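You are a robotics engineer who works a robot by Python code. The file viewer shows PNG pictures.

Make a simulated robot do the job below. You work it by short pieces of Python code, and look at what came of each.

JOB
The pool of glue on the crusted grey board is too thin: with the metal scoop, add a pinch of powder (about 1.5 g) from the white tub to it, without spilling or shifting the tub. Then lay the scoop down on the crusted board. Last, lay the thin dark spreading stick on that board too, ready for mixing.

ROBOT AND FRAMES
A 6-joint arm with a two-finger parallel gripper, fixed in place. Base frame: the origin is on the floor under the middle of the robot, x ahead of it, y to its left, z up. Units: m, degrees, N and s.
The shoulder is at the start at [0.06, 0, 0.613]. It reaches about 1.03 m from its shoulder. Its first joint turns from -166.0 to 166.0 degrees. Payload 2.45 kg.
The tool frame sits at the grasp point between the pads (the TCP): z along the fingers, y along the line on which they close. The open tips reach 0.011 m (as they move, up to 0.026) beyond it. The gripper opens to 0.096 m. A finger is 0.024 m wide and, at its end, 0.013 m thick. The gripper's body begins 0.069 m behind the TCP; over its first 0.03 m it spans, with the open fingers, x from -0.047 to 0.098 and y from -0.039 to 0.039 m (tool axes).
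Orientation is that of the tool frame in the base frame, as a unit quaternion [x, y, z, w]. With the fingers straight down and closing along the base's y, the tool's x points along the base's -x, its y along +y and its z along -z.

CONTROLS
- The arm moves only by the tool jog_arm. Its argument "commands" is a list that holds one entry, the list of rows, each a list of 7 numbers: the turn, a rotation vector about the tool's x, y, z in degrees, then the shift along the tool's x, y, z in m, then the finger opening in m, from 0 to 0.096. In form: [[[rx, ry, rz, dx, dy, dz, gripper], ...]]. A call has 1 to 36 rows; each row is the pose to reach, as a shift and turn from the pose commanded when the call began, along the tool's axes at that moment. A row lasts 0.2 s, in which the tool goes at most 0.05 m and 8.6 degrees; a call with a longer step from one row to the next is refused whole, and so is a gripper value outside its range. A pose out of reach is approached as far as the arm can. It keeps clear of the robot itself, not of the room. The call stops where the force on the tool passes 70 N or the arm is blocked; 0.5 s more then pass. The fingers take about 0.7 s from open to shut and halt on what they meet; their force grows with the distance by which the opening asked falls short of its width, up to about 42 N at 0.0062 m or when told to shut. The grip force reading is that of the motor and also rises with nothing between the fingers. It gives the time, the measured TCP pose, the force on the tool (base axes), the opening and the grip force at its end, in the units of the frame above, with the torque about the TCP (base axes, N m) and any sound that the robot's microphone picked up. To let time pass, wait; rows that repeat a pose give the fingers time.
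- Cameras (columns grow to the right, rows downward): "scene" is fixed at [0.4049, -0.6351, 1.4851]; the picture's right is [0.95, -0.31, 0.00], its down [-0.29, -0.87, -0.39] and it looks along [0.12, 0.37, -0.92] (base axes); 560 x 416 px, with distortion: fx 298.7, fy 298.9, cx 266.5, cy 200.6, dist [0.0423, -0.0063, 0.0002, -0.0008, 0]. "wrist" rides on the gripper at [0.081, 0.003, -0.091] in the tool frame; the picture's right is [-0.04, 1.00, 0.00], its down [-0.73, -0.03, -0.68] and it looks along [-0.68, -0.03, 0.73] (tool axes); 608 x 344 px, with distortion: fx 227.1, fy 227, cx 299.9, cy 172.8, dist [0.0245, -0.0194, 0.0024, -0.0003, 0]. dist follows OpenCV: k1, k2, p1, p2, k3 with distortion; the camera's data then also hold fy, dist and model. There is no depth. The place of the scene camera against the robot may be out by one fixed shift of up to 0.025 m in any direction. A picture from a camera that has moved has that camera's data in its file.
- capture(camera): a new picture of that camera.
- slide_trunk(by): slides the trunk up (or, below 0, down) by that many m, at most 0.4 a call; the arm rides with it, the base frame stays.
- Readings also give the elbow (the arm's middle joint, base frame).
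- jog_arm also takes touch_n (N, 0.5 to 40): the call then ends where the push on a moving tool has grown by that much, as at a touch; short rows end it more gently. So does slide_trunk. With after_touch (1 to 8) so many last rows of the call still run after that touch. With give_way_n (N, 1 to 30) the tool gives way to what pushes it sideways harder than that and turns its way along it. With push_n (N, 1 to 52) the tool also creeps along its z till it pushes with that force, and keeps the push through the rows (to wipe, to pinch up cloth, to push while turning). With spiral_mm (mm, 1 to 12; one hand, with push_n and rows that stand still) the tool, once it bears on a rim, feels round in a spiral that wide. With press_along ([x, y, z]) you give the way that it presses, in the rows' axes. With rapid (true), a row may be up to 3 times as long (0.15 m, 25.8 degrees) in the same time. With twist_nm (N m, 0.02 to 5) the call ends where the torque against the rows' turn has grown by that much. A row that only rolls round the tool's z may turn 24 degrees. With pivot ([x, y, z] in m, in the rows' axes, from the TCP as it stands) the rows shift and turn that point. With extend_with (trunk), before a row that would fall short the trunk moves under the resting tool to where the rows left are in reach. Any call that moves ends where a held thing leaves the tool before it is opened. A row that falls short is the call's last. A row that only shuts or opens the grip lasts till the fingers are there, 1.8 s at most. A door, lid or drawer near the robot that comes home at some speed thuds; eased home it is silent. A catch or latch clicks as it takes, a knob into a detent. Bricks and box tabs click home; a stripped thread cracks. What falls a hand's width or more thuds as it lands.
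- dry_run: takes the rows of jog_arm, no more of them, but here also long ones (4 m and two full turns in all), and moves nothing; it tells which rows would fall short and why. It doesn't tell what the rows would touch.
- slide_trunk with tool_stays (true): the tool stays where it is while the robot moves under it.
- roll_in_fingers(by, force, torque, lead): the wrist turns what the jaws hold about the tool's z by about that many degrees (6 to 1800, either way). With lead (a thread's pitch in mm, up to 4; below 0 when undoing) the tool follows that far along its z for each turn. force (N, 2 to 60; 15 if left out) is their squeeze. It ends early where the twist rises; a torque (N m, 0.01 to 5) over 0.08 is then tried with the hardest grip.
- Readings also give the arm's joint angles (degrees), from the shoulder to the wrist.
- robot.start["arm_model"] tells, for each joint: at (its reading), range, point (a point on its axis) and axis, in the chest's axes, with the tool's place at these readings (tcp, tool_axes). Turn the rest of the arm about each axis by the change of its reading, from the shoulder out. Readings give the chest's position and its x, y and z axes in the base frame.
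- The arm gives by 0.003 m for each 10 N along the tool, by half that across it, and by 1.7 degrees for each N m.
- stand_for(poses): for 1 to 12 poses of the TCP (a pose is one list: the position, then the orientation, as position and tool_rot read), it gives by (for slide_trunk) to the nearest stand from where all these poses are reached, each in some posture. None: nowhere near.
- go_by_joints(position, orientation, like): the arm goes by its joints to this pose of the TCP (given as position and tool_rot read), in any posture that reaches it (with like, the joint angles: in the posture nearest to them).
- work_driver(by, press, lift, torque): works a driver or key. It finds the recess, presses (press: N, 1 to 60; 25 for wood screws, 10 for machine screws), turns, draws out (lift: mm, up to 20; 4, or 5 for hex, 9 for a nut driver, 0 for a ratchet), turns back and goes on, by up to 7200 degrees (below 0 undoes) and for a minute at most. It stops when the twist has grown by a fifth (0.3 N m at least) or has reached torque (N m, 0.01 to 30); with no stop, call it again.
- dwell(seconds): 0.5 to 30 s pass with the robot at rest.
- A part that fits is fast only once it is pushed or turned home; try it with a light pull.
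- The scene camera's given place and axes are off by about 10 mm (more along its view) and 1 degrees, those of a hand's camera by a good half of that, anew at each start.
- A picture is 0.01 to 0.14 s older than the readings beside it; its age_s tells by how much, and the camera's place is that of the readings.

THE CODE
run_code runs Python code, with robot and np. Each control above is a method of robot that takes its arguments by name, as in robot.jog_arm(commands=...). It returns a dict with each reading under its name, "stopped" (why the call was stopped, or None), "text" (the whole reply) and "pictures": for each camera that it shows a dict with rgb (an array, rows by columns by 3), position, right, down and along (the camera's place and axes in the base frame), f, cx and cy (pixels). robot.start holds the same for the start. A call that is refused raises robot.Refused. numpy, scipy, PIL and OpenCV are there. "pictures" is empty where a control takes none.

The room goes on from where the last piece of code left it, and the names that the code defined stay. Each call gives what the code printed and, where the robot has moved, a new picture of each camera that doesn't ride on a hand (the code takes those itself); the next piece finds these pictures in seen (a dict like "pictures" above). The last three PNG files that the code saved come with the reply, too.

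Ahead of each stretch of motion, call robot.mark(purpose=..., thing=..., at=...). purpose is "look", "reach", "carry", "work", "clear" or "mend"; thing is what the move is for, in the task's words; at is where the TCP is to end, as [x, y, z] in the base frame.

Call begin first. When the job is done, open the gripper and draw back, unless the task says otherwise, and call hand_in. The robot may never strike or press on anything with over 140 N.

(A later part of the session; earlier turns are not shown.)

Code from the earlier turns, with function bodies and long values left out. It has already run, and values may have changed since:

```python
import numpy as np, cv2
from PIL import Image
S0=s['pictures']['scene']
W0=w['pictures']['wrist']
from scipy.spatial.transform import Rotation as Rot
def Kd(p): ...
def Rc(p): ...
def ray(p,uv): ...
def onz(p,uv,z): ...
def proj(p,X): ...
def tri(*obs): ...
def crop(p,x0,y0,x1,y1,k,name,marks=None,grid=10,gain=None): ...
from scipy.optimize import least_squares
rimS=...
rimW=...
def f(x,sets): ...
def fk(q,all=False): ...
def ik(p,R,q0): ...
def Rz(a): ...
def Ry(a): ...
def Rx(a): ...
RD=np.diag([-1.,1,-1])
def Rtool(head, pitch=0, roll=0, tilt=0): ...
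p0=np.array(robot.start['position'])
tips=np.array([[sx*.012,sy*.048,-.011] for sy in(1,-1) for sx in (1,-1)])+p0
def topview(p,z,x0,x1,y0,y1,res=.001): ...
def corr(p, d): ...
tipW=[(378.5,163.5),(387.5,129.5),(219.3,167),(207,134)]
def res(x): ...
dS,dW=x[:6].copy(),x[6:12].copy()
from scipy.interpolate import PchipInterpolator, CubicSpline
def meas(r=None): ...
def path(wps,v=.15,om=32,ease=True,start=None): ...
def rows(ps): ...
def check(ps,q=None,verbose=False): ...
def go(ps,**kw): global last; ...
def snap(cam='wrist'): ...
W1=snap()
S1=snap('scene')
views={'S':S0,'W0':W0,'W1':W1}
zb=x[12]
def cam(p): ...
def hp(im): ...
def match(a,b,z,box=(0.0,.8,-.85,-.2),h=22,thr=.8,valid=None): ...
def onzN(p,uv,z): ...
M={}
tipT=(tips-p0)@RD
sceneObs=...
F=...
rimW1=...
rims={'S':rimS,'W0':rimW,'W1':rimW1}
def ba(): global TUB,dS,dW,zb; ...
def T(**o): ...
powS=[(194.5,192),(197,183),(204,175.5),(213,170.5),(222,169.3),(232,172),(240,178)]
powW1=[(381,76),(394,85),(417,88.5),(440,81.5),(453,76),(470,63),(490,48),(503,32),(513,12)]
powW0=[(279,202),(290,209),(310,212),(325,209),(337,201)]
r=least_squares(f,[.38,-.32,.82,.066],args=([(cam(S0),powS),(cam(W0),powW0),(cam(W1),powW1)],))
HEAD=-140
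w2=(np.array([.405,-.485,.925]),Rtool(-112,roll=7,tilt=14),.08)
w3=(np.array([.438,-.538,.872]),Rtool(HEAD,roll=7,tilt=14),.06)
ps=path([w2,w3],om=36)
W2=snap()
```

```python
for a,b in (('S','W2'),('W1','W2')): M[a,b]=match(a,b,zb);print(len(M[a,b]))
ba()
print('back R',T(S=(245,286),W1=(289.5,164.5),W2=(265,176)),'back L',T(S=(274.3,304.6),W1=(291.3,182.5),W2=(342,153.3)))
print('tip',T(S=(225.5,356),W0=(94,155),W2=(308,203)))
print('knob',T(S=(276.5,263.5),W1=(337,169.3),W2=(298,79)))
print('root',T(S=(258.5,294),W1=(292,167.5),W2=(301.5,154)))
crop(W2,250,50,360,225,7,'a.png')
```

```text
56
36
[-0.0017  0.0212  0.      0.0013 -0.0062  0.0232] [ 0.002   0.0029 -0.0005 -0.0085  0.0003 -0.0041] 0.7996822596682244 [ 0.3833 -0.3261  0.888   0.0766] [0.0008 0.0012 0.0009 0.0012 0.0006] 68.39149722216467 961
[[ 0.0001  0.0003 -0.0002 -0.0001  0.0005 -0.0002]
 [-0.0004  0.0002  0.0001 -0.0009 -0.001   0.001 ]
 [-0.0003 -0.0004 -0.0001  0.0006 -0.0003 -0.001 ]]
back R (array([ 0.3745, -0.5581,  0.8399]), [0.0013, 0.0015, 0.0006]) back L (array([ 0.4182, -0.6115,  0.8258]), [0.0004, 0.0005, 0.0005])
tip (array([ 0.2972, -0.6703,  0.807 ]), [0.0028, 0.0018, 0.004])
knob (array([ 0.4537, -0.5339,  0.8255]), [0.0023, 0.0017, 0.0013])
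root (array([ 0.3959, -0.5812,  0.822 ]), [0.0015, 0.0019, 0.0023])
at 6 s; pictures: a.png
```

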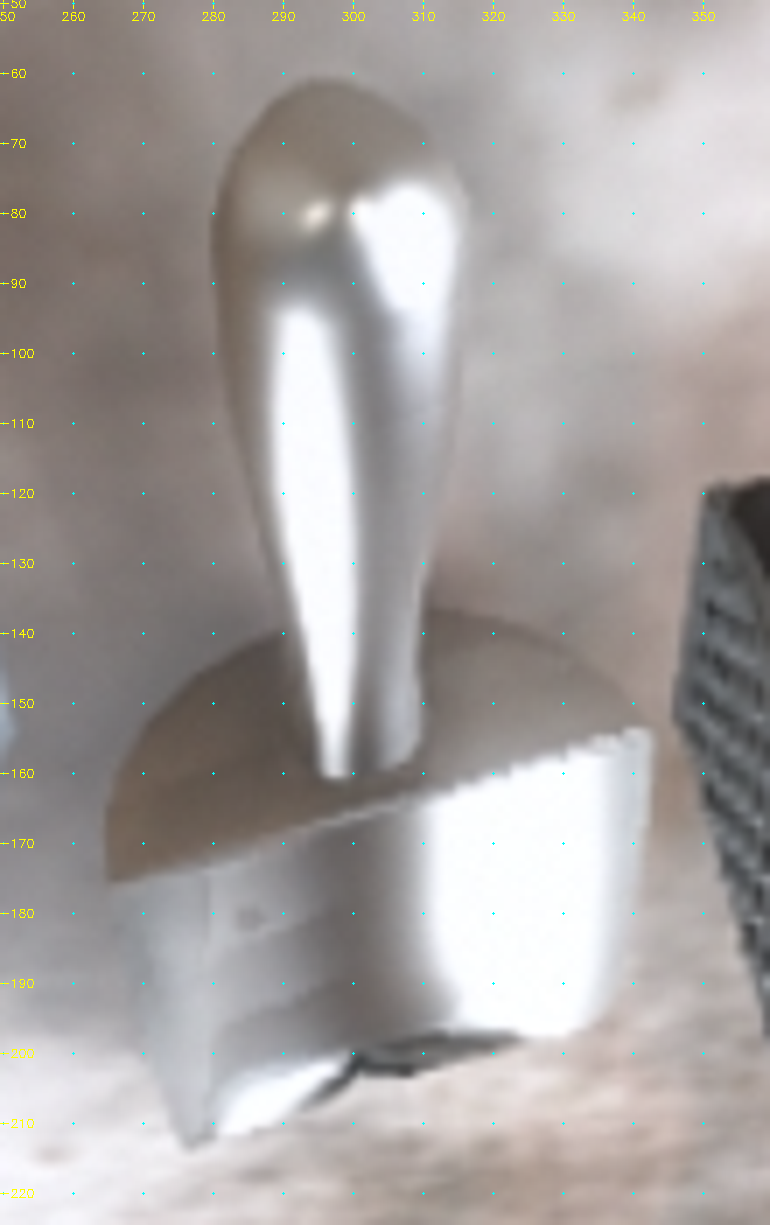

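```python
HEAD=-140.7
Rs0=Rz(HEAD)@Rx(-11.5); Os0=np.array([.3964,-.5848,.8329])   # scoop frame: middle of back wall's top edge
fw=Rz(HEAD)[:,0]
hp_=np.array([.3953,-.5820,.822])-fw*.052+np.array([0,0,.0024])
Rg=Rtool(HEAD,roll=3,tilt=10); pg=hp_-Rg[:,2]*.0085
print(pg)
G=dict(R=Rs0.T@Rg,p=Rs0.T@(pg-Os0))  # tool in scoop frame
TIP=np.array([.130,0,-.027]);print(G, Rs0.T@(np.array([.2972,-.669,.8065])-Os0))
def sp(tip,head,pitch,roll=0,w=0.):
    Rs=Rz(head)@Ry(pitch)@Rx(roll);O=np.array(tip)-Rs@TIP
    return (O+Rs@G['p'],Rs@G['R'],w)
def show(n,P,q=[30,30,0,40,0,100,100]):
    q,e,m=ik(P[0],P[1],q);print(n,P[0],q.round(0),round(e,4),round(m,1))
for head in (-105,-120,-140):
  for pitch,tipz,tf in ((45,.91,0),(55,.81,0),(35,.82,.04),(0,.91,.04)):
    show(('dip',head,pitch),sp(np.r_[TUB[:2],tipz]+Rz(head)[:,0]*tf,head,pitch))
for head in (-90,-105,-120):
  for pitch,tipz in ((0,.88),(20,.84),(45,.83),(65,.83),(80,.83)):
    show(('pour',head,pitch),sp([.633,-.135,tipz],head,pitch))
show('layL',sp([.44,-.205,.815],-105,0));show('layR',sp([.74,-.28,.815],-105,0))
```

```text
[ 0.4364 -0.5478  0.8328]
{'R': array([[-0.9848, -0.    ,  0.1736],
       [ 0.0435,  0.9681,  0.2466],
       [-0.1681,  0.2504, -0.9534]]), 'p': array([-0.0544, -0.0032, -0.0008])} [ 0.1301  0.0075 -0.0254]
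('dip', -105, 45) [ 0.4092 -0.2172  1.0589] [ 51.   8.   0.  54.  42. 119.  82.] 0.0 -3.7
('dip', -105, 55) [ 0.402  -0.2438  0.9761] [ 56.   6.   0.  75.  47. 112.  71.] 0.0 2.7
('dip', -105, 35) [ 0.4051 -0.2325  0.9472] [ 49.  -0.   0.  79.  29. 101.  68.] 0.0 14.2
('dip', -105, 0) [ 0.4176 -0.1858  0.9362] [23. -9.  0. 87. -8. 86. 82.] 0.0 29.1
('dip', -120, 45) [ 0.4365 -0.2276  1.0589] [ 49.   6.   0.  56.  39. 109.  94.] 0.0 6.4
('dip', -120, 55) [ 0.4227 -0.2514  0.9761] [ 56.   2.   0.  79.  47. 101.  81.] 0.0 14.2
('dip', -120, 35) [ 0.4285 -0.2413  0.9472] [47. -1.  0. 80. 27. 93. 82.] 0.0 22.2
('dip', -120, 0) [ 0.4527 -0.1994  0.9362] [ 21.  -2.   0.  81. -12.  89.  99.] 0.0 26.2
('dip', -140, 45) [ 0.4669 -0.2517  1.0589] [ 46.   5.   0.  58.  32.  96. 111.] 0.0 18.5
('dip', -140, 55) [ 0.4458 -0.2694  0.9761] [54. -2.  0. 83. 44. 85. 96.] 0.0 30.1
('dip', -140, 35) [ 0.4548 -0.2619  0.9472] [ 44.  -1.   0.  80.  22.  83. 103.] 0.0 31.7
('dip', -140, 0) [ 0.4919 -0.2308  0.9362] [ 21.   7.   0.  70. -16.  95. 118.] 0.0 20.0
('pour', -90, 0) [0.6298 0.0494 0.9062] [-10.  16.   0.  62. -12.  89. 100.] 0.0 26.2
('pour', -90, 20) [0.6298 0.0293 0.9277] [ 1. 16.  0. 59. 10. 91. 94.] 0.0 24.5
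('pour', -90, 45) [ 0.6298 -0.0231  0.9789] [ 16.  21.   0.  49.  38. 101.  92.] 0.0 14.0
('pour', -90, 65) [ 0.6298 -0.0808  1.0082] [ 27.  28.   0.  42.  59. 108.  95.] 0.0 6.6
('pour', -90, 80) [ 0.6298 -0.1288  1.0161] [ 33.  32.   0.  42.  75. 112.  98.] 0.0 3.5
('pour', -105, 0) [0.6776 0.0439 0.9062] [ -9.  28.   0.  45. -15.  98. 112.] 0.0 16.9
('pour', -105, 20) [0.6724 0.0245 0.9277] [ -0.  23.   0.  49.   5.  92. 110.] 0.0 23.3
('pour', -105, 45) [ 0.6589 -0.0261  0.9789] [ 14.  20.   0.  50.  33.  92. 104.] 0.0 23.5
('pour', -105, 65) [ 0.6439 -0.0818  1.0082] [26. 20.  0. 54. 56. 94. 99.] 0.0 21.3
('pour', -105, 80) [ 0.6315 -0.1282  1.0161] [34. 21.  0. 59. 71. 96. 95.] 0.0 18.6
('pour', -120, 0) [0.7224 0.0263 0.9062] [ -8.  46.   0.  11. -19. 115. 120.] 0.0089 0.1
('pour', -120, 20) [0.7124 0.0089 0.9277] [ -0.  32.   0.  34.   1.  97. 124.] 0.0 18.2
('pour', -120, 45) [ 0.6862 -0.0365  0.9789] [ 13.  20.   0.  50.  27.  84. 118.] 0.0 31.5
('pour', -120, 65) [ 0.6573 -0.0865  1.0082] [ 25.  15.   0.  62.  51.  79. 107.] 0.0 35.6
('pour', -120, 80) [ 0.6333 -0.128   1.0161] [33. 12.  0. 72. 69. 81. 97.] 0.0 34.4
layL [ 0.4846 -0.0261  0.8412] [ -4.  -6.   0.  99. -14.  77. 112.] 0.0 38.0
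layR [ 0.7846 -0.1011  0.8412] [  4.  52.   0.  11. -13. 103.  97.] 0.0068 9.5
at 6 s; pictures: none, as the robot has not moved
```

```python
robot.mark(purpose='reach',thing='metal scoop',at=[float(a) for a in pg])
ps=path([(pg,Rg,.04)],v=.08)+[(pg,Rg,0.)]
go(ps)
W3=snap();S3=snap('scene')
crop(W3,0,0,608,344,3,'a.png',grid=20)
```

```text
time_s: 8.7
position: [0.4373, -0.5473, 0.8303]
tool_rot: [0.938, 0.336, -0.072, 0.055]
force: [0.0, 0.5, -0.3]
moment: [-0.02, 0.01, -0.02]
width: 0.022
gripper_force: 42.4
joint angles: [52.1, 37.9, 0.0, 38.1, -10.1, 100.4, 86.5]
elbow: [0.2373, -0.2269, 0.9157]
joints allow a turn about the tool's z of: [80.0, -250.0]
trunk travel left (down, up): [-0.148, 0.002]
chest position: [-0.0006, -0.0003, 0.6119]
chest axes: [[1.0, 0.0, -0.0001], [0.0, 1.0, 0.0002], [0.0001, -0.0002, 1.0]]
err [ 0.0009  0.0005 -0.0025] [-0.0504 -0.1561  0.3929]
at 9 s; pictures: scene, a.png
```

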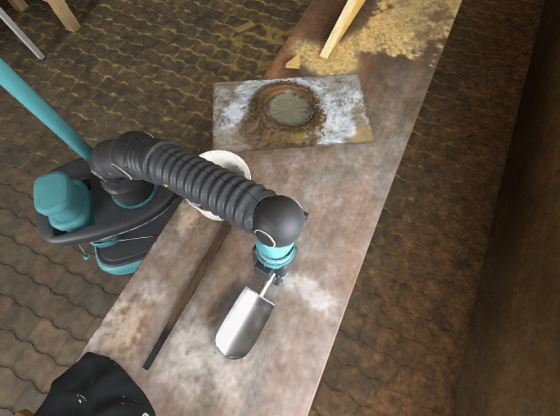

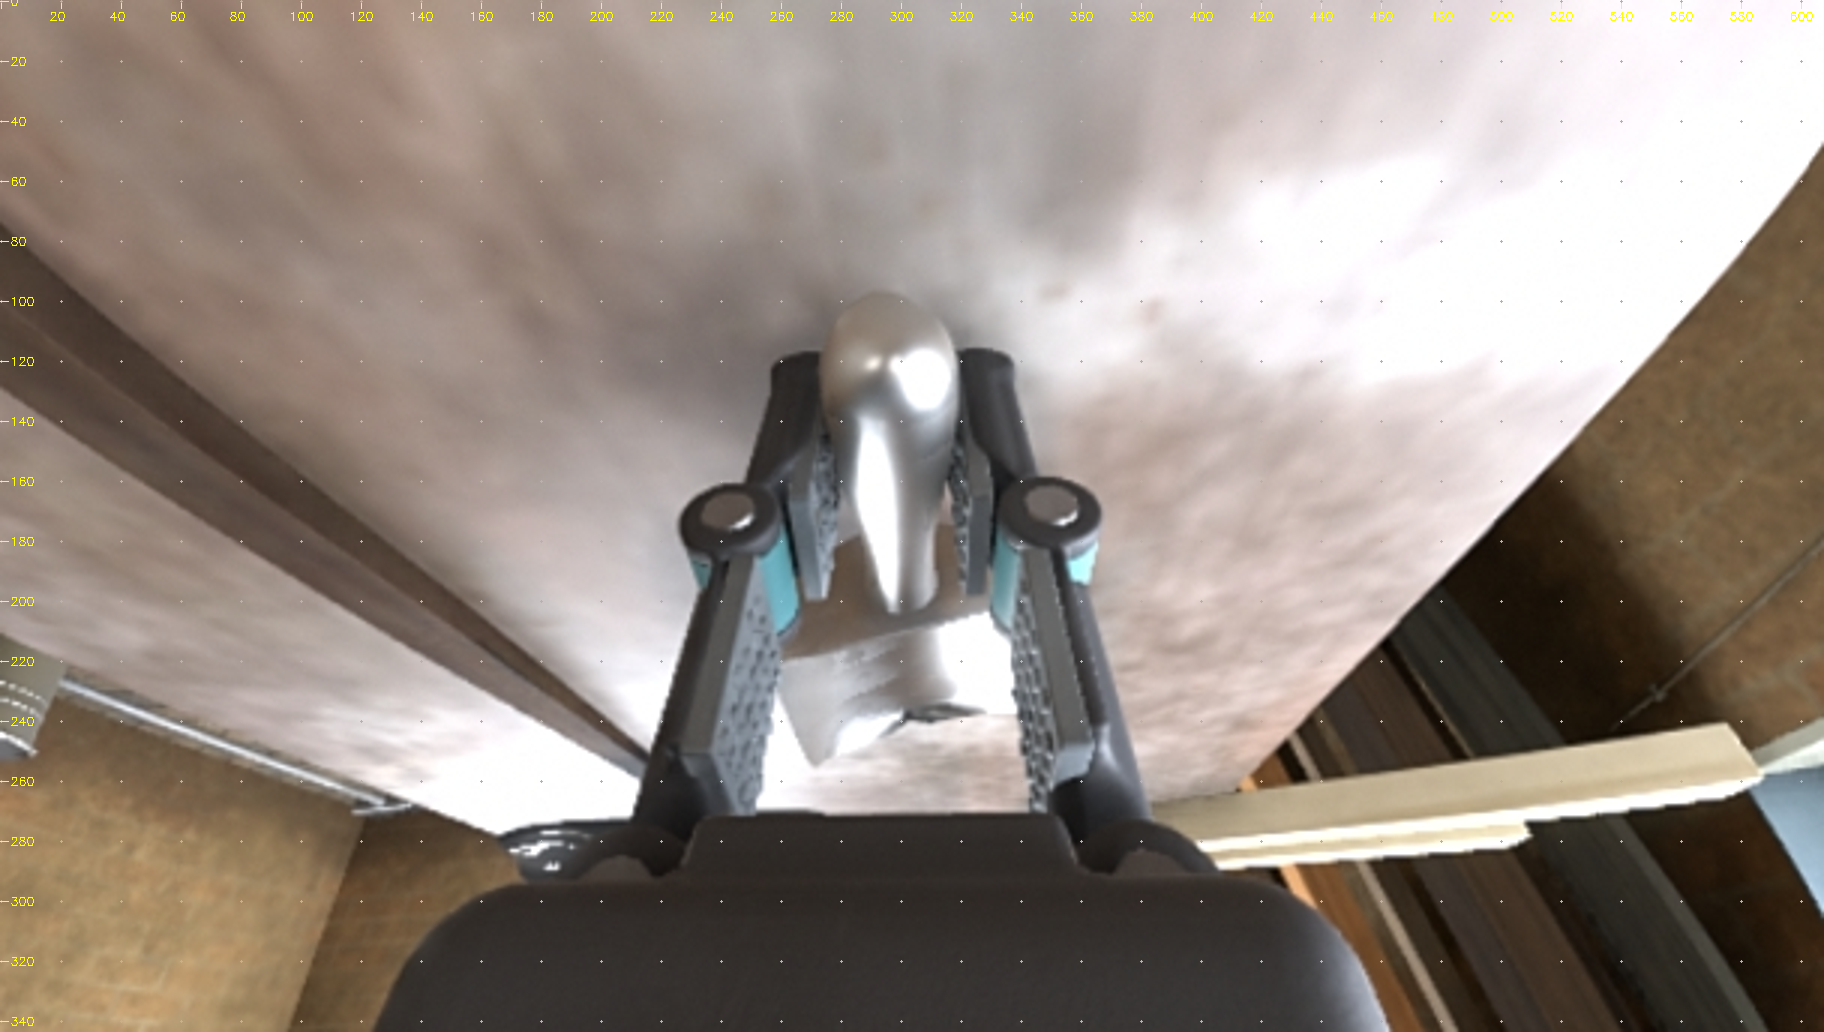

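```python
lipS=[(245,286),(238,298),(230,310.5),(222,323),(217.5,330.5),(215,337),(215,343),(217,347),(221,352),(225,355.7),(229,358),(234,358.7),(240,358),(245,355.5),(250,349),(256,340),(262,329),(268,317),(274.3,304.6)]
lipW1=[(288,164.3),(270,164.3),(250,164.3),(238,164),(230,162),(223,159.7),(218,158.5),(219,168),(226,172.5),(232,177.5),(240,181.5),(248,183.8),(258,184),(275,183.5),(290,182.7)]
lipW2=[(265,176),(269,193),(273,207),(277,213.7),(283,212),(290,209),(297,205),(302,203),(309,203),(318,200.3),(328,198),(333,196),(337.5,189),(340,175),(342.3,155)]
lipW0=[(93,158),(95,152),(100,150.7),(108,156),(118,168),(130,179),(142,185.5),(95,167),(101,178),(110,188),(120,194)]
def lip(s,n=60):
    a,L,x1,zt,e,x2,e2=s;t=np.linspace(0,1,n);xs=L*np.sin(t*np.pi/2)**.7
    u=np.clip((xs-x1)/(L-x1),0,1);y=a*(1-u**e+1e-9)**(1/e);u2=np.clip((xs-x2)/(L-x2),0,1);z=zt*u2**e2
    return np.r_[np.c_[xs,y,z],np.c_[xs,-y,z][::-1][1:]]
def dpoly(P,Q):
    A=P[:-1];B=P[1:];D=B-A;Q=np.array(Q,float)[:,None];t=np.clip(((Q-A)*D).sum(2)/((D*D).sum(1)+1e-12),0,1)
    return np.linalg.norm(A+t[...,None]*D-Q,axis=2).min(1)
def res(x):
    R=Rs0@Rot.from_rotvec(x[3:6]).as_matrix();P=lip(x[6:])@R.T+Os0+x[:3]
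    r=[dpoly(proj(cam(v),P),o) for v,o in ((S0,lipS),(W1,lipW1),(W2,lipW2),(W0,lipW0))]
    return np.r_[np.concatenate(r),x[:3]/.001]
r=least_squares(res,np.r_[np.zeros(6),.035,.13,.08,-.026,2.2,.085,1.5],x_scale=np.r_[np.ones(10)*.01,1,.01,1]);print(r.x,np.sqrt(np.mean(r.fun**2)))
SH=r.x[6:];Rs1=Rs0@Rot.from_rotvec(r.x[3:6]).as_matrix();Os1=Os0+r.x[:3];LIP=lip(SH)
print(Rot.from_matrix(Rs1).as_euler('ZYX',degrees=True),Os1)
P=LIP@Rs1.T+Os1
crop(W3,240,180,360,280,9,'a.png',marks=proj(cam(W3),P));crop(S3,200,270,290,370,9,'b.png',marks=proj(cam(S3),P));crop(W0,80,135,160,205,10,'c.png',marks=proj(cam(W0),P))
```

```text
[ 0.0003 -0.0003 -0.0007  0.0223 -0.0234  0.0005  0.0362  0.1305  0.1008 -0.0268  2.0509  0.0685  1.4333] 0.6600695345286216
[-140.4223   -1.3094  -10.2256] [ 0.3967 -0.5851  0.8322]
at 9 s; pictures: a.png, b.png, c.png
```

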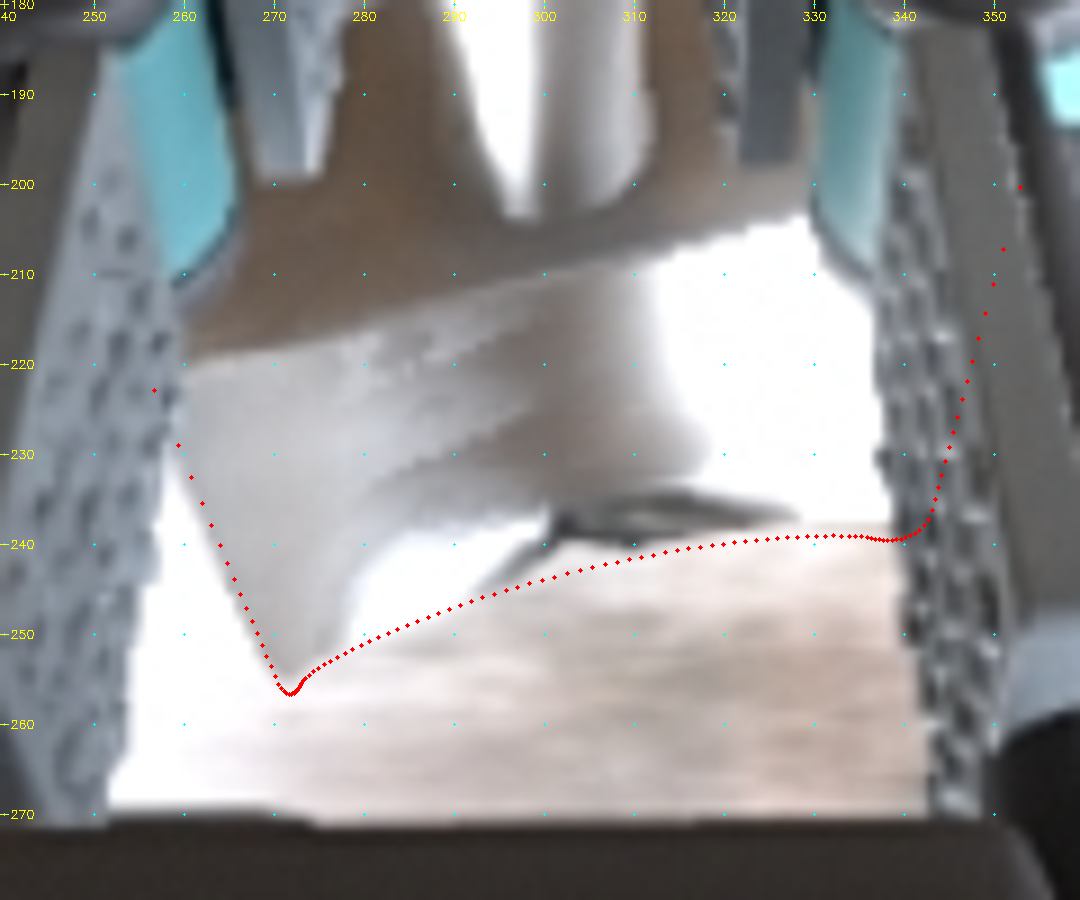

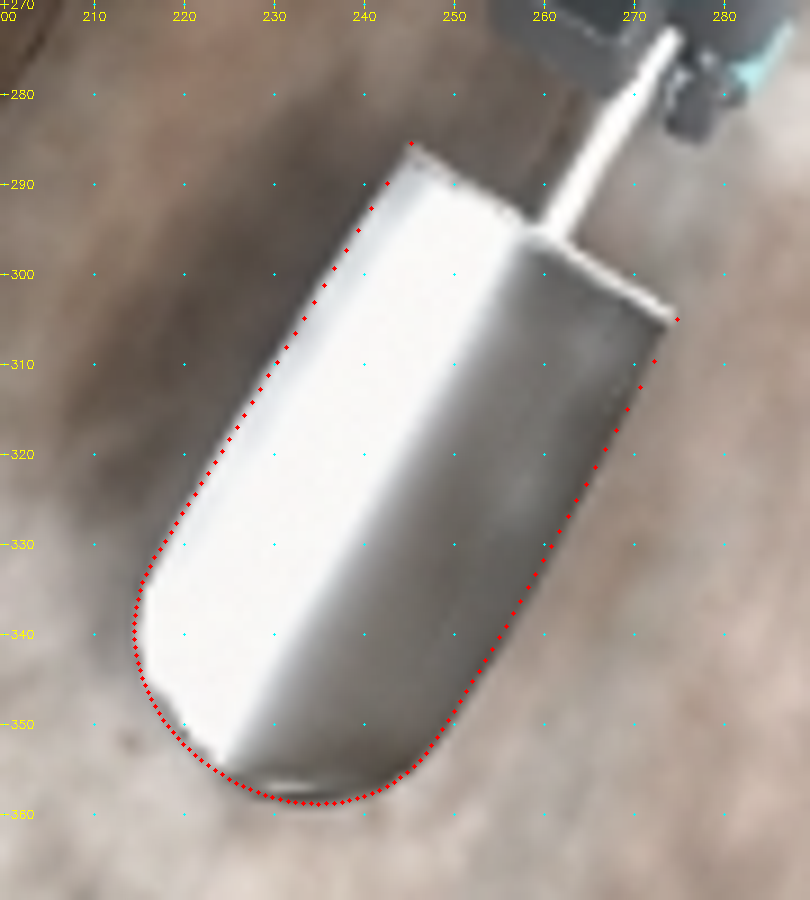

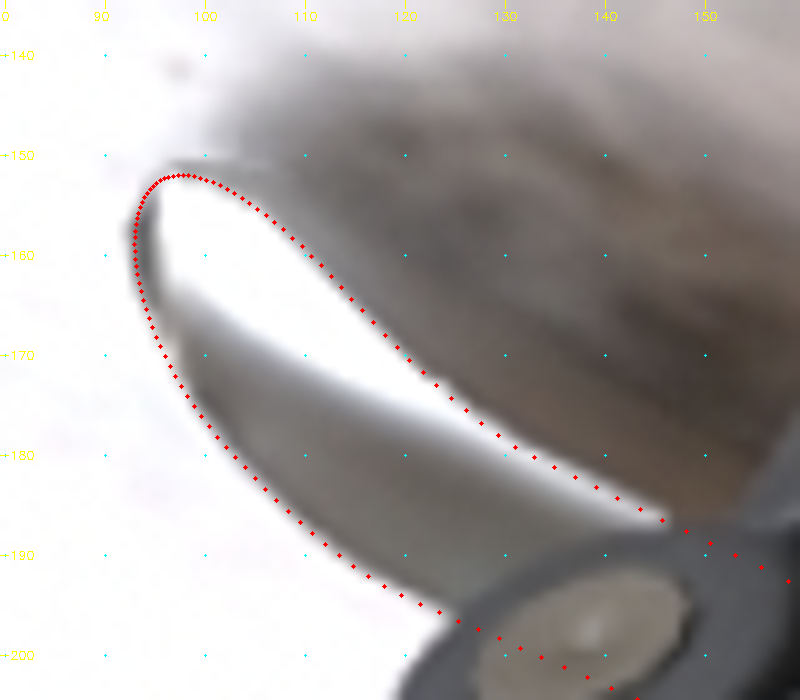

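```python
tp,tR=meas();G=dict(R=Rs1.T@tR,p=Rs1.T@(tp-Os1));TIP=np.array([.1305,0,-.0275])
body=[]
for P in LIP[:60:2]:
    zf=-.034+.0065*np.clip((P[0]-.09)/.04,0,1)**2
    for a in np.linspace(-np.pi/2,np.pi/2,13): body.append([P[0],P[1]*np.sin(a),P[2]+(zf-P[2])*np.cos(a)])
for xx in np.arange(0,.07,.003):
    for a in np.linspace(-np.pi/2,np.pi/2,13): body.append([xx,.0362*np.sin(a),-.034*np.cos(a)])
for xx in np.arange(-.09,0,.005): body.append([xx,0,-.021])
for yy in(-.025,.03): body.append([-.054,yy,-.032])
body=np.array(body)
def spose(p,R):
    Rs=R@G['R'].T;return p-Rs@G['p'],Rs
def tubclear(p,R):
    O,Rs=spose(p,R);B=body@Rs.T+O
    return dpoly(np.array([[.0605,.801],[.0755,.888]]),np.c_[np.hypot(*(B[:,:2]-TUB[:2]).T),B[:,2]]).min()
def state(r=None):
    O,Rs=spose(*meas(r));print('tip',O+Rs@TIP,'head,pitch,roll',Rot.from_matrix(Rs).as_euler('ZYX',degrees=True),'clear',tubclear(*meas(r)))
H=-112;fH=Rz(H)[:,0]
def tp_(f_,z,pitch): return sp(np.r_[TUB[:2],z]+fH*f_,H,pitch)
wps=[sp([.297,-.658,.845],-139,0,-7),sp([.325,-.55,.918],-128,8,-1),sp([.365,-.40,.92],-116,32),tp_(.0,.885,46),tp_(.0,.85,48)]
ps=path(wps,v=.15,om=25);check(ps);print(np.round([tubclear(p,R) for p,R,_ in ps],3));print(robot.dry_run(commands=[rows(ps)])['text'])
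for f_,z,pi in ((-.01,.82,50),(0,.82,48),(0,.81,50),(.01,.81,46),(.02,.81,43),(.03,.81,40),(.04,.81,38),(.04,.82,34),(.05,.82,32),(.045,.85,22),(.045,.88,10)): print(f_,z,pi,round(tubclear(*tp_(f_,z,pi)[:2]),4))
if min(tubclear(p,R) for p,R,_ in ps)>.015:
    robot.mark(purpose='carry',thing='metal scoop to the white tub',at=[float(a) for a in wps[-1][0]])
    go(ps);state()
    W4=snap();S4=snap('scene');O,Rs=spose(*meas());P=LIP@Rs.T+O
    crop(W4,200,160,400,290,7,'a.png',marks=proj(cam(W4),P[::3]));crop(S4,170,110,280,230,8,'b.png',marks=proj(cam(S4),P[::3]))
```

```text
19 rows; err 0.0000 margin 2.2 [ 52.   4.   0.  70.  43. 109.  80.]
[0.14  0.133 0.12  0.101 0.077 0.055 0.043 0.048 0.058 0.063 0.063 0.054 0.042 0.029 0.039 0.047 0.042 0.028 0.024]
every row is in reach
-0.01 0.82 50 0.0003
0 0.82 48 0.0041
0 0.81 50 0.0017
0.01 0.81 46 0.0008
0.02 0.81 43 0.0022
0.03 0.81 40 0.0016
0.04 0.81 38 0.0081
0.04 0.82 34 0.0036
0.05 0.82 32 0.0105
0.045 0.85 22 0.0037
0.045 0.88 10 0.0067
time_s: 12.9
position: [0.4197, -0.227, 1.0042]
tool_rot: [0.805, 0.478, 0.336, -0.102]
force: [-0.5, 0.8, -1.8]
moment: [0.06, -0.01, 0.01]
width: 0.022
gripper_force: 42.0
joint angles: [52.1, 3.8, 0.0, 70.0, 43.1, 108.6, 79.9]
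elbow: [0.1015, -0.0543, 1.0269]
joints allow a turn about the tool's z of: [90.0, -250.0]
trunk travel left (down, up): [-0.148, 0.002]
chest position: [-0.0006, -0.0003, 0.6119]
chest axes: [[1.0, 0.0, -0.0001], [0.0, 1.0, 0.0001], [0.0001, -0.0001, 1.0]]
err [-0.      0.0007 -0.0015] [ 0.0337 -0.1473  0.0875]
tip [ 0.3838 -0.3253  0.8483] head,pitch,roll [-111.7744   48.0862    0.1857] clear 0.02252166943154198
at 13 s; pictures: scene, a.png, b.png
```

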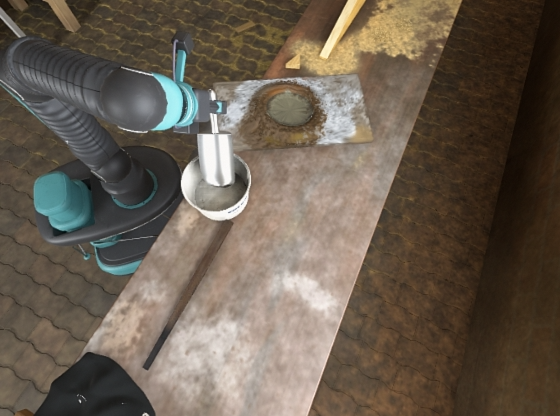

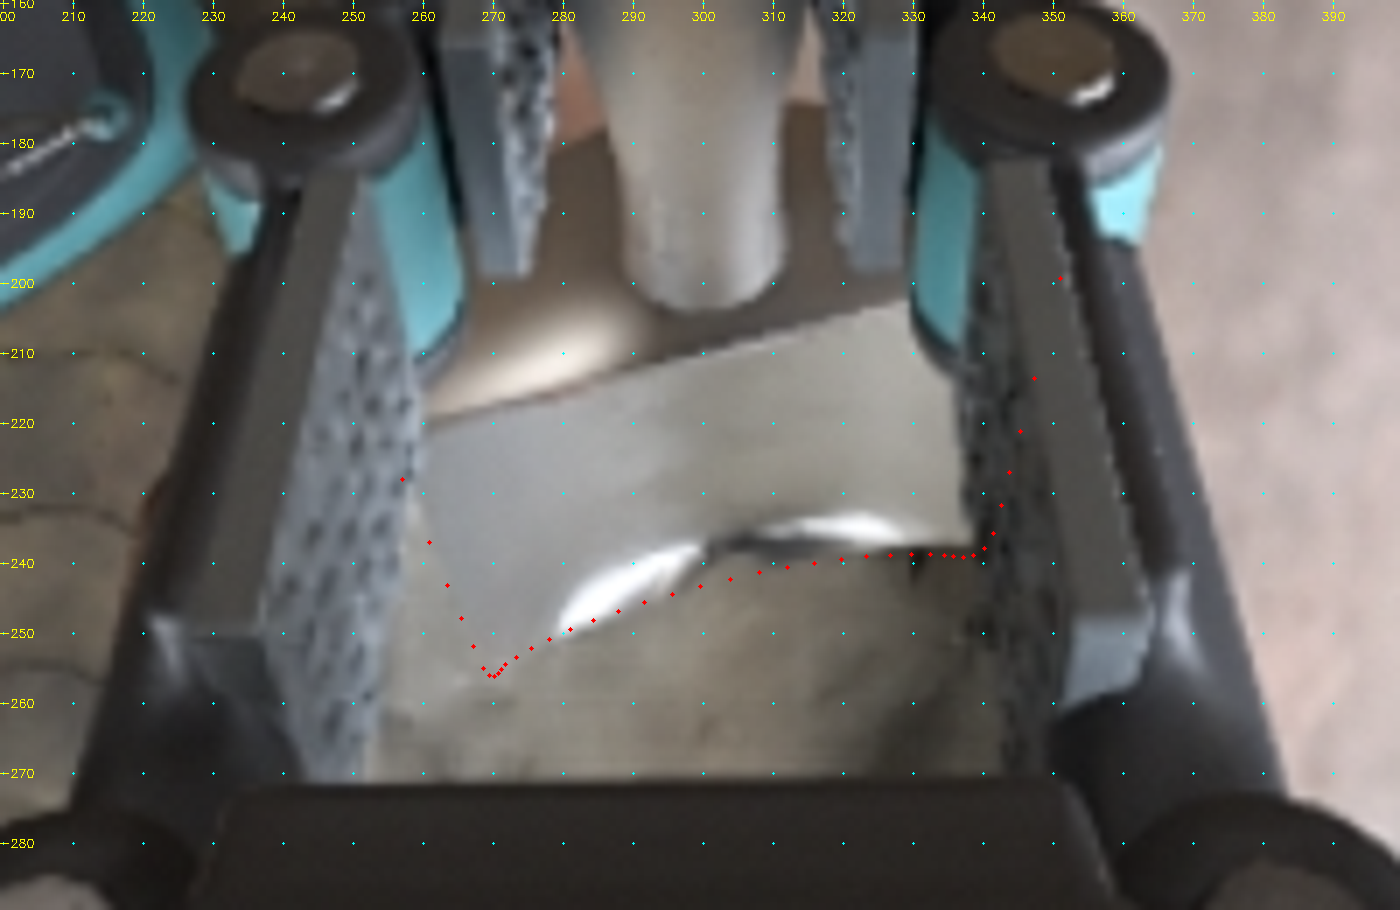

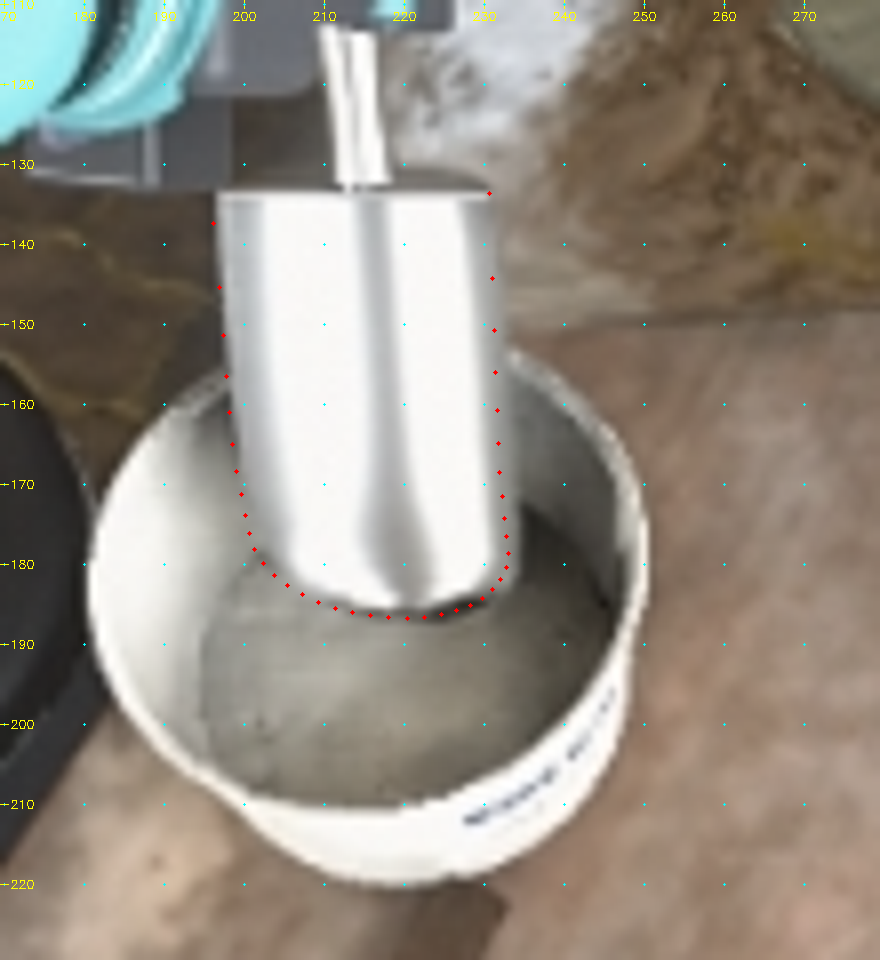

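```python
TIP=np.array([.130,0,-.030])
def snapN(c,n=6):
    ps=[snap(c) for _ in range(n)];p=dict(ps[0]);a=np.array([q['rgb'] for q in ps],float);p['rgb']=a.mean(0).round().astype(np.uint8);p['sd']=a.std(0).mean();return p
def minpitch(f_,z,c=.007):
    pi=60.
    while tubclear(*tp_(f_,z,pi)[:2])>c and pi>-5: pi-=.5
    return pi+.5
for f_,z in ((.01,.823),(.02,.812),(.03,.812),(.04,.812),(.047,.82),(.05,.83),(.052,.85),(.052,.87),(.052,.89)): print(f_,z,minpitch(f_,z))
W4=snapN('wrist');S4=snapN('scene');print(W4['sd'],S4['sd'])
wps=[tp_(.011,.824,48),tp_(.021,.813,47.5)]
ps=path(wps,v=.04,om=15);check(ps);cl=[tubclear(p,R) for p,R,_ in ps];print(np.round(cl,4))
if min(cl)>.006:
    robot.mark(purpose='work',thing='scoop a pinch of powder from the white tub',at=[float(a) for a in wps[-1][0]])
    go(ps);state()
    W5=snapN('wrist');S5=snapN('scene');O,Rs=spose(*meas());P=LIP@Rs.T+O
    crop(W5,240,190,360,280,10,'a.png',marks=proj(cam(W5),P[::3]));crop(S5,175,140,260,225,11,'b.png',marks=proj(cam(S5),P[::3]))
```

```text
0.01 0.823 43.5
0.02 0.812 44.0
0.03 0.812 41.0
0.04 0.812 36.0
0.047 0.82 30.5
0.05 0.83 60.5
0.052 0.85 21.5
0.052 0.87 13.0
0.052 0.89 4.5
3.2933185610030757 0.6632915204310218
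8 rows; err 0.0000 margin 6.5 [ 54.   4.   0.  76.  41. 106.  74.]
[0.0237 0.0223 0.0204 0.0187 0.0173 0.0167 0.0165 0.0165]
time_s: 15.0
position: [0.4108, -0.2483, 0.9691]
tool_rot: [0.805, 0.48, 0.333, -0.1]
force: [0.0, 0.9, 0.0]
moment: [0.03, -0.04, 0.01]
width: 0.022
gripper_force: 41.6
joint angles: [54.5, 3.7, 0.0, 75.5, 41.6, 106.0, 74.0]
elbow: [0.0992, -0.0519, 1.0259]
joints allow a turn about the tool's z of: [90.0, -240.0]
trunk travel left (down, up): [-0.148, 0.002]
chest position: [-0.0006, -0.0003, 0.6119]
chest axes: [[1.0, 0.0, 0.0], [0.0, 1.0, 0.0], [0.0, 0.0, 1.0]]
err [-0.0007 -0.0004 -0.    ] [ 0.0719 -0.1895  0.2312]
tip [ 0.3756 -0.3459  0.8127] head,pitch,roll [-111.6056   47.6371    0.2211] clear 0.016754473325006274
at 17 s; pictures: scene, a.png, b.png
```

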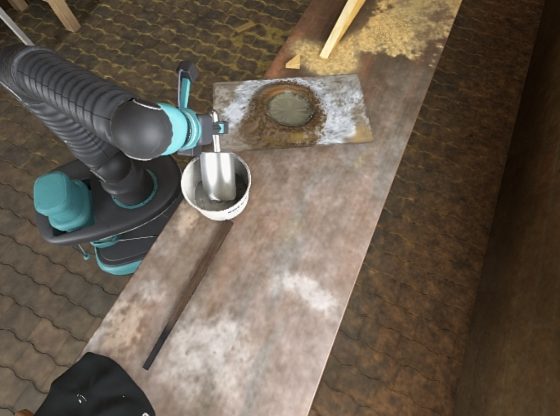

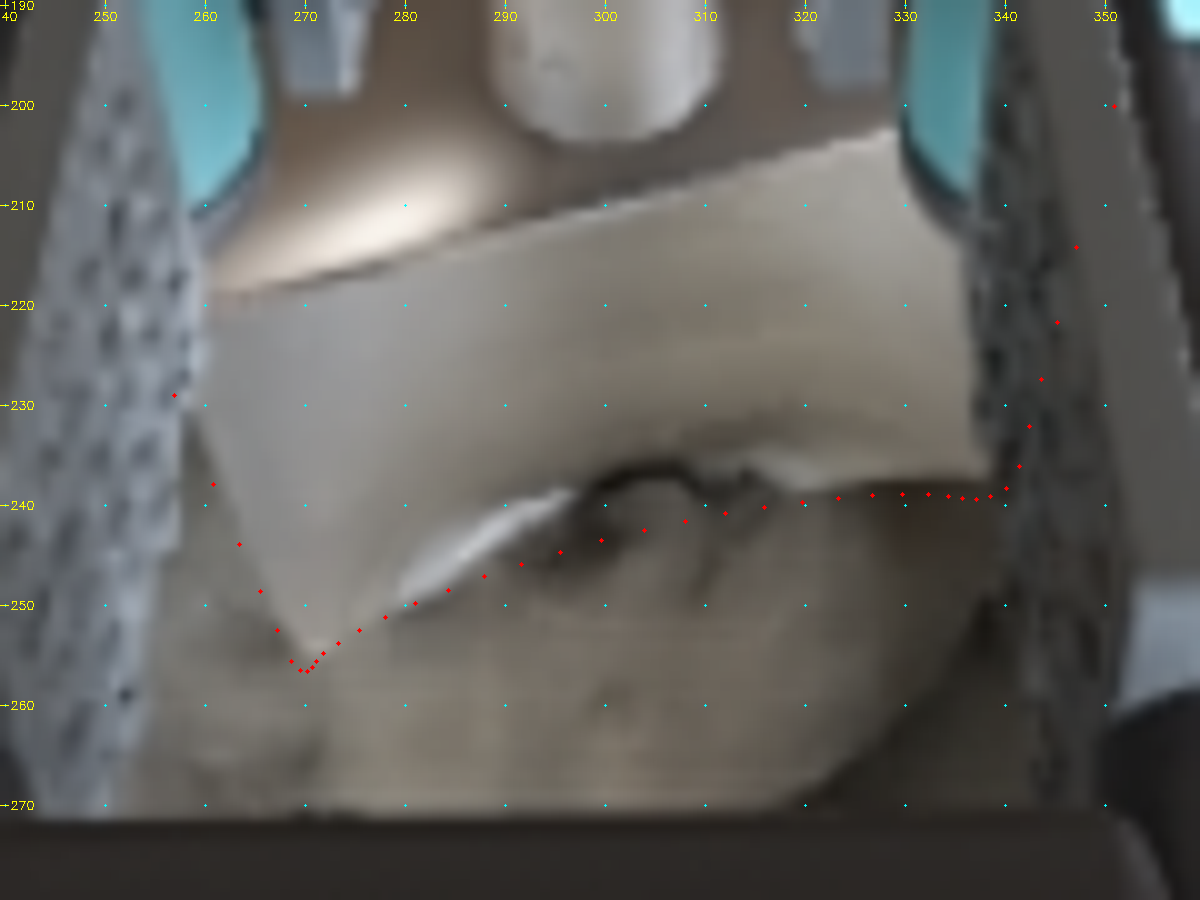

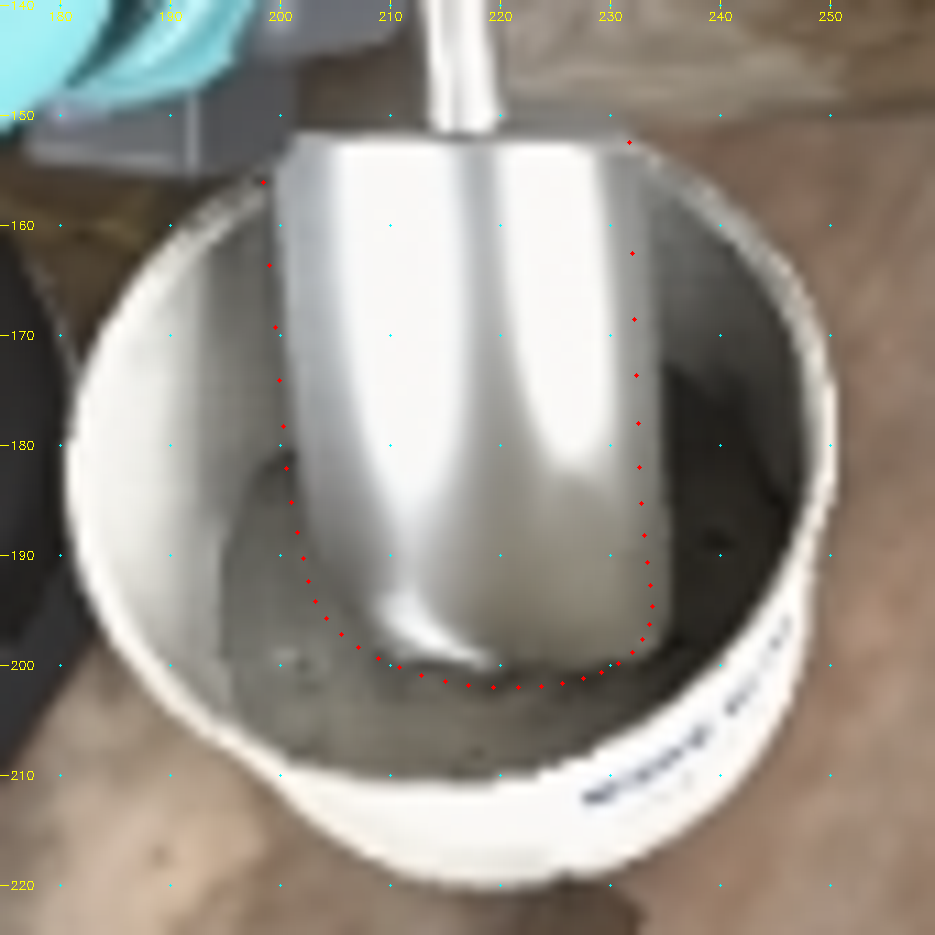

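```python
wps=[tp_(.039,.8125,39),tp_(.046,.822,32),tp_(.048,.85,23.5),tp_(.047,.875,15)]
ps=path(wps,v=.05,om=12);check(ps);cl=[tubclear(p,R) for p,R,_ in ps];print(np.round(cl,4))
print(np.array([spose(p,R)[0]+spose(p,R)[1]@TIP for p,R,_ in ps])[:,2])
if min(cl)>.0055:
    go(ps);state()
    W6=snapN('wrist');S6=snapN('scene');O,Rs=spose(*meas());P=LIP@Rs.T+O
    crop(W6,240,190,360,280,10,'a.png');crop(S6,175,140,260,225,11,'b.png')
```

```text
17 rows; err 0.0000 margin 9.4 [34. -3.  0. 79.  9. 93. 82.]
[0.0162 0.0152 0.0133 0.0117 0.0114 0.0112 0.0102 0.0091 0.0081 0.0077 0.009  0.0105 0.0115 0.0128 0.014  0.0149 0.0152]
[0.8127 0.8118 0.811  0.8111 0.8123 0.8144 0.817  0.8211 0.8274 0.8352 0.8433 0.8505 0.8571 0.8637 0.8699 0.8737 0.875 ]
time_s: 23.9
position: [0.4269, -0.2099, 0.9501]
tool_rot: [0.836, 0.534, 0.111, 0.063]
force: [0.2, 0.6, -1.8]
moment: [0.05, -0.01, -0.01]
width: 0.022
gripper_force: 42.2
joint angles: [34.5, -3.5, 0.0, 79.1, 8.9, 92.7, 81.6]
elbow: [0.0752, -0.0068, 1.0319]
joints allow a turn about the tool's z of: [90.0, -250.0]
trunk travel left (down, up): [-0.148, 0.002]
chest position: [-0.0006, -0.0002, 0.6119]
chest axes: [[1.0, 0.0, -0.0001], [0.0, 1.0, -0.0001], [0.0001, 0.0001, 1.0]]
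err [-0.0002 -0.0006 -0.0007] [ 0.148  -0.0935 -0.133 ]
tip [ 0.3652 -0.3699  0.8738] head,pitch,roll [-112.1246   15.1722    0.0321] clear 0.014504787631373774
at 24 s; pictures: scene, a.png, b.png
```

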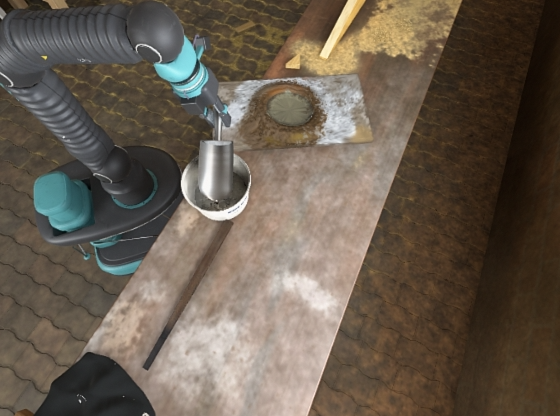

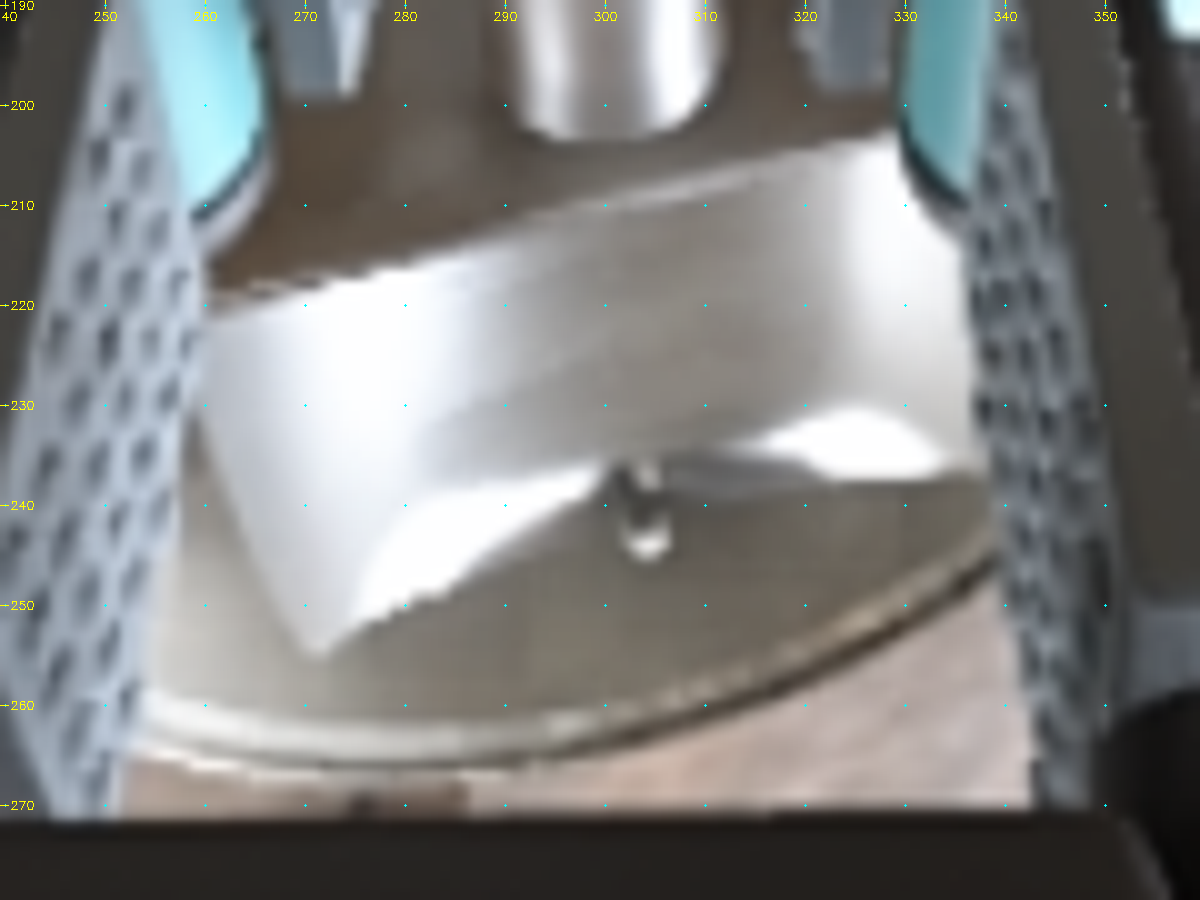

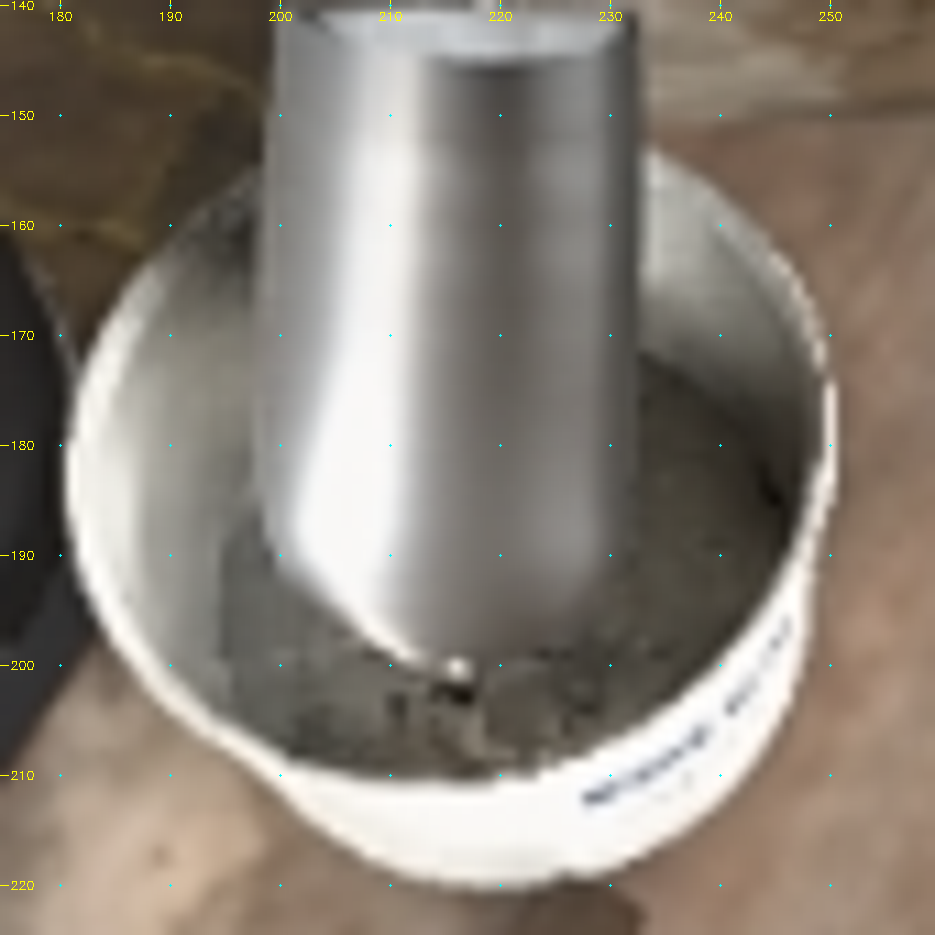

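```python
def tpath(keys,v=.05,om=14,fn=None):
    fn=fn or tp_;K=np.array(keys,float);d=np.diff(K,axis=0)
    t=np.r_[0,np.cumsum(np.maximum(np.linalg.norm(d[:,:-1],axis=1)/np.array(v),np.abs(d[:,-1])/np.array(om)))];I=PchipInterpolator(t,K)
    T_=t[-1];ta=min(.5,T_);n=int(np.ceil((T_+ta)/.2));out=[]
    for i in range(1,n+1):
        u=i/n*(T_+ta);s=u*u/(2*ta) if u<ta else (T_-(T_+ta-u)**2/(2*ta) if u>T_ else u-ta/2);out.append(fn(*I(s)))
    return out
keys=[(.047,.875,15),(.015,.84,40),(.008,.822,48),(.017,.808,47.5),(.035,.8078,41.5),(.048,.809,36),(.051,.821,30.5),(.052,.85,22),(.05,.878,12)]
ps=tpath(keys,v=[.08,.06,.04,.035,.035,.035,.05,.05],om=[26,22,14,14,14,14,14,14]);check(ps);cl=[tubclear(p,R) for p,R,_ in ps];print(np.round(cl,4))
if min(cl)>.0055:
    robot.mark(purpose='work',thing='scoop a pinch of powder from the white tub',at=[float(a) for a in ps[-1][0]])
    go(ps);state()
    W7=snapN('wrist');S7=snapN('scene')
    crop(W7,240,190,360,280,10,'a.png');crop(S7,175,140,260,225,11,'b.png')
```

```text
25 rows; err 0.0000 margin 8.7 [33. -4.  0. 81.  5. 91. 82.]
[0.016  0.018  0.0197 0.0199 0.019  0.0177 0.0167 0.0144 0.0103 0.0097 0.0114 0.0107 0.0111 0.0139 0.0105 0.0101 0.0108 0.0096 0.0084 0.0088 0.0099 0.0111
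 0.0119 0.0123 0.0123]
time_s: 29.3
position: [0.4277, -0.2085, 0.9437]
tool_rot: [0.833, 0.54, 0.09, 0.078]
force: [-0.8, 0.3, -0.7]
moment: [0.09, -0.02, 0.01]
width: 0.0218
gripper_force: 41.7
joint angles: [32.5, -4.1, 0.0, 80.7, 5.6, 90.8, 82.3]
elbow: [0.0684, -0.006, 1.0311]
joints allow a turn about the tool's z of: [90.0, -250.0]
trunk travel left (down, up): [-0.148, 0.002]
chest position: [-0.0005, -0.0002, 0.6119]
chest axes: [[1.0, 0.0, -0.0001], [0.0, 1.0, 0.0], [0.0001, 0.0, 1.0]]
err [ 0.0003  0.0002 -0.001 ] [ 0.1111 -0.1139  0.2857]
tip [ 0.3658 -0.3724  0.8765] head,pitch,roll [-111.7005   12.1455    0.0658] clear 0.011133390074863093
at 30 s; pictures: scene, a.png, b.png
```

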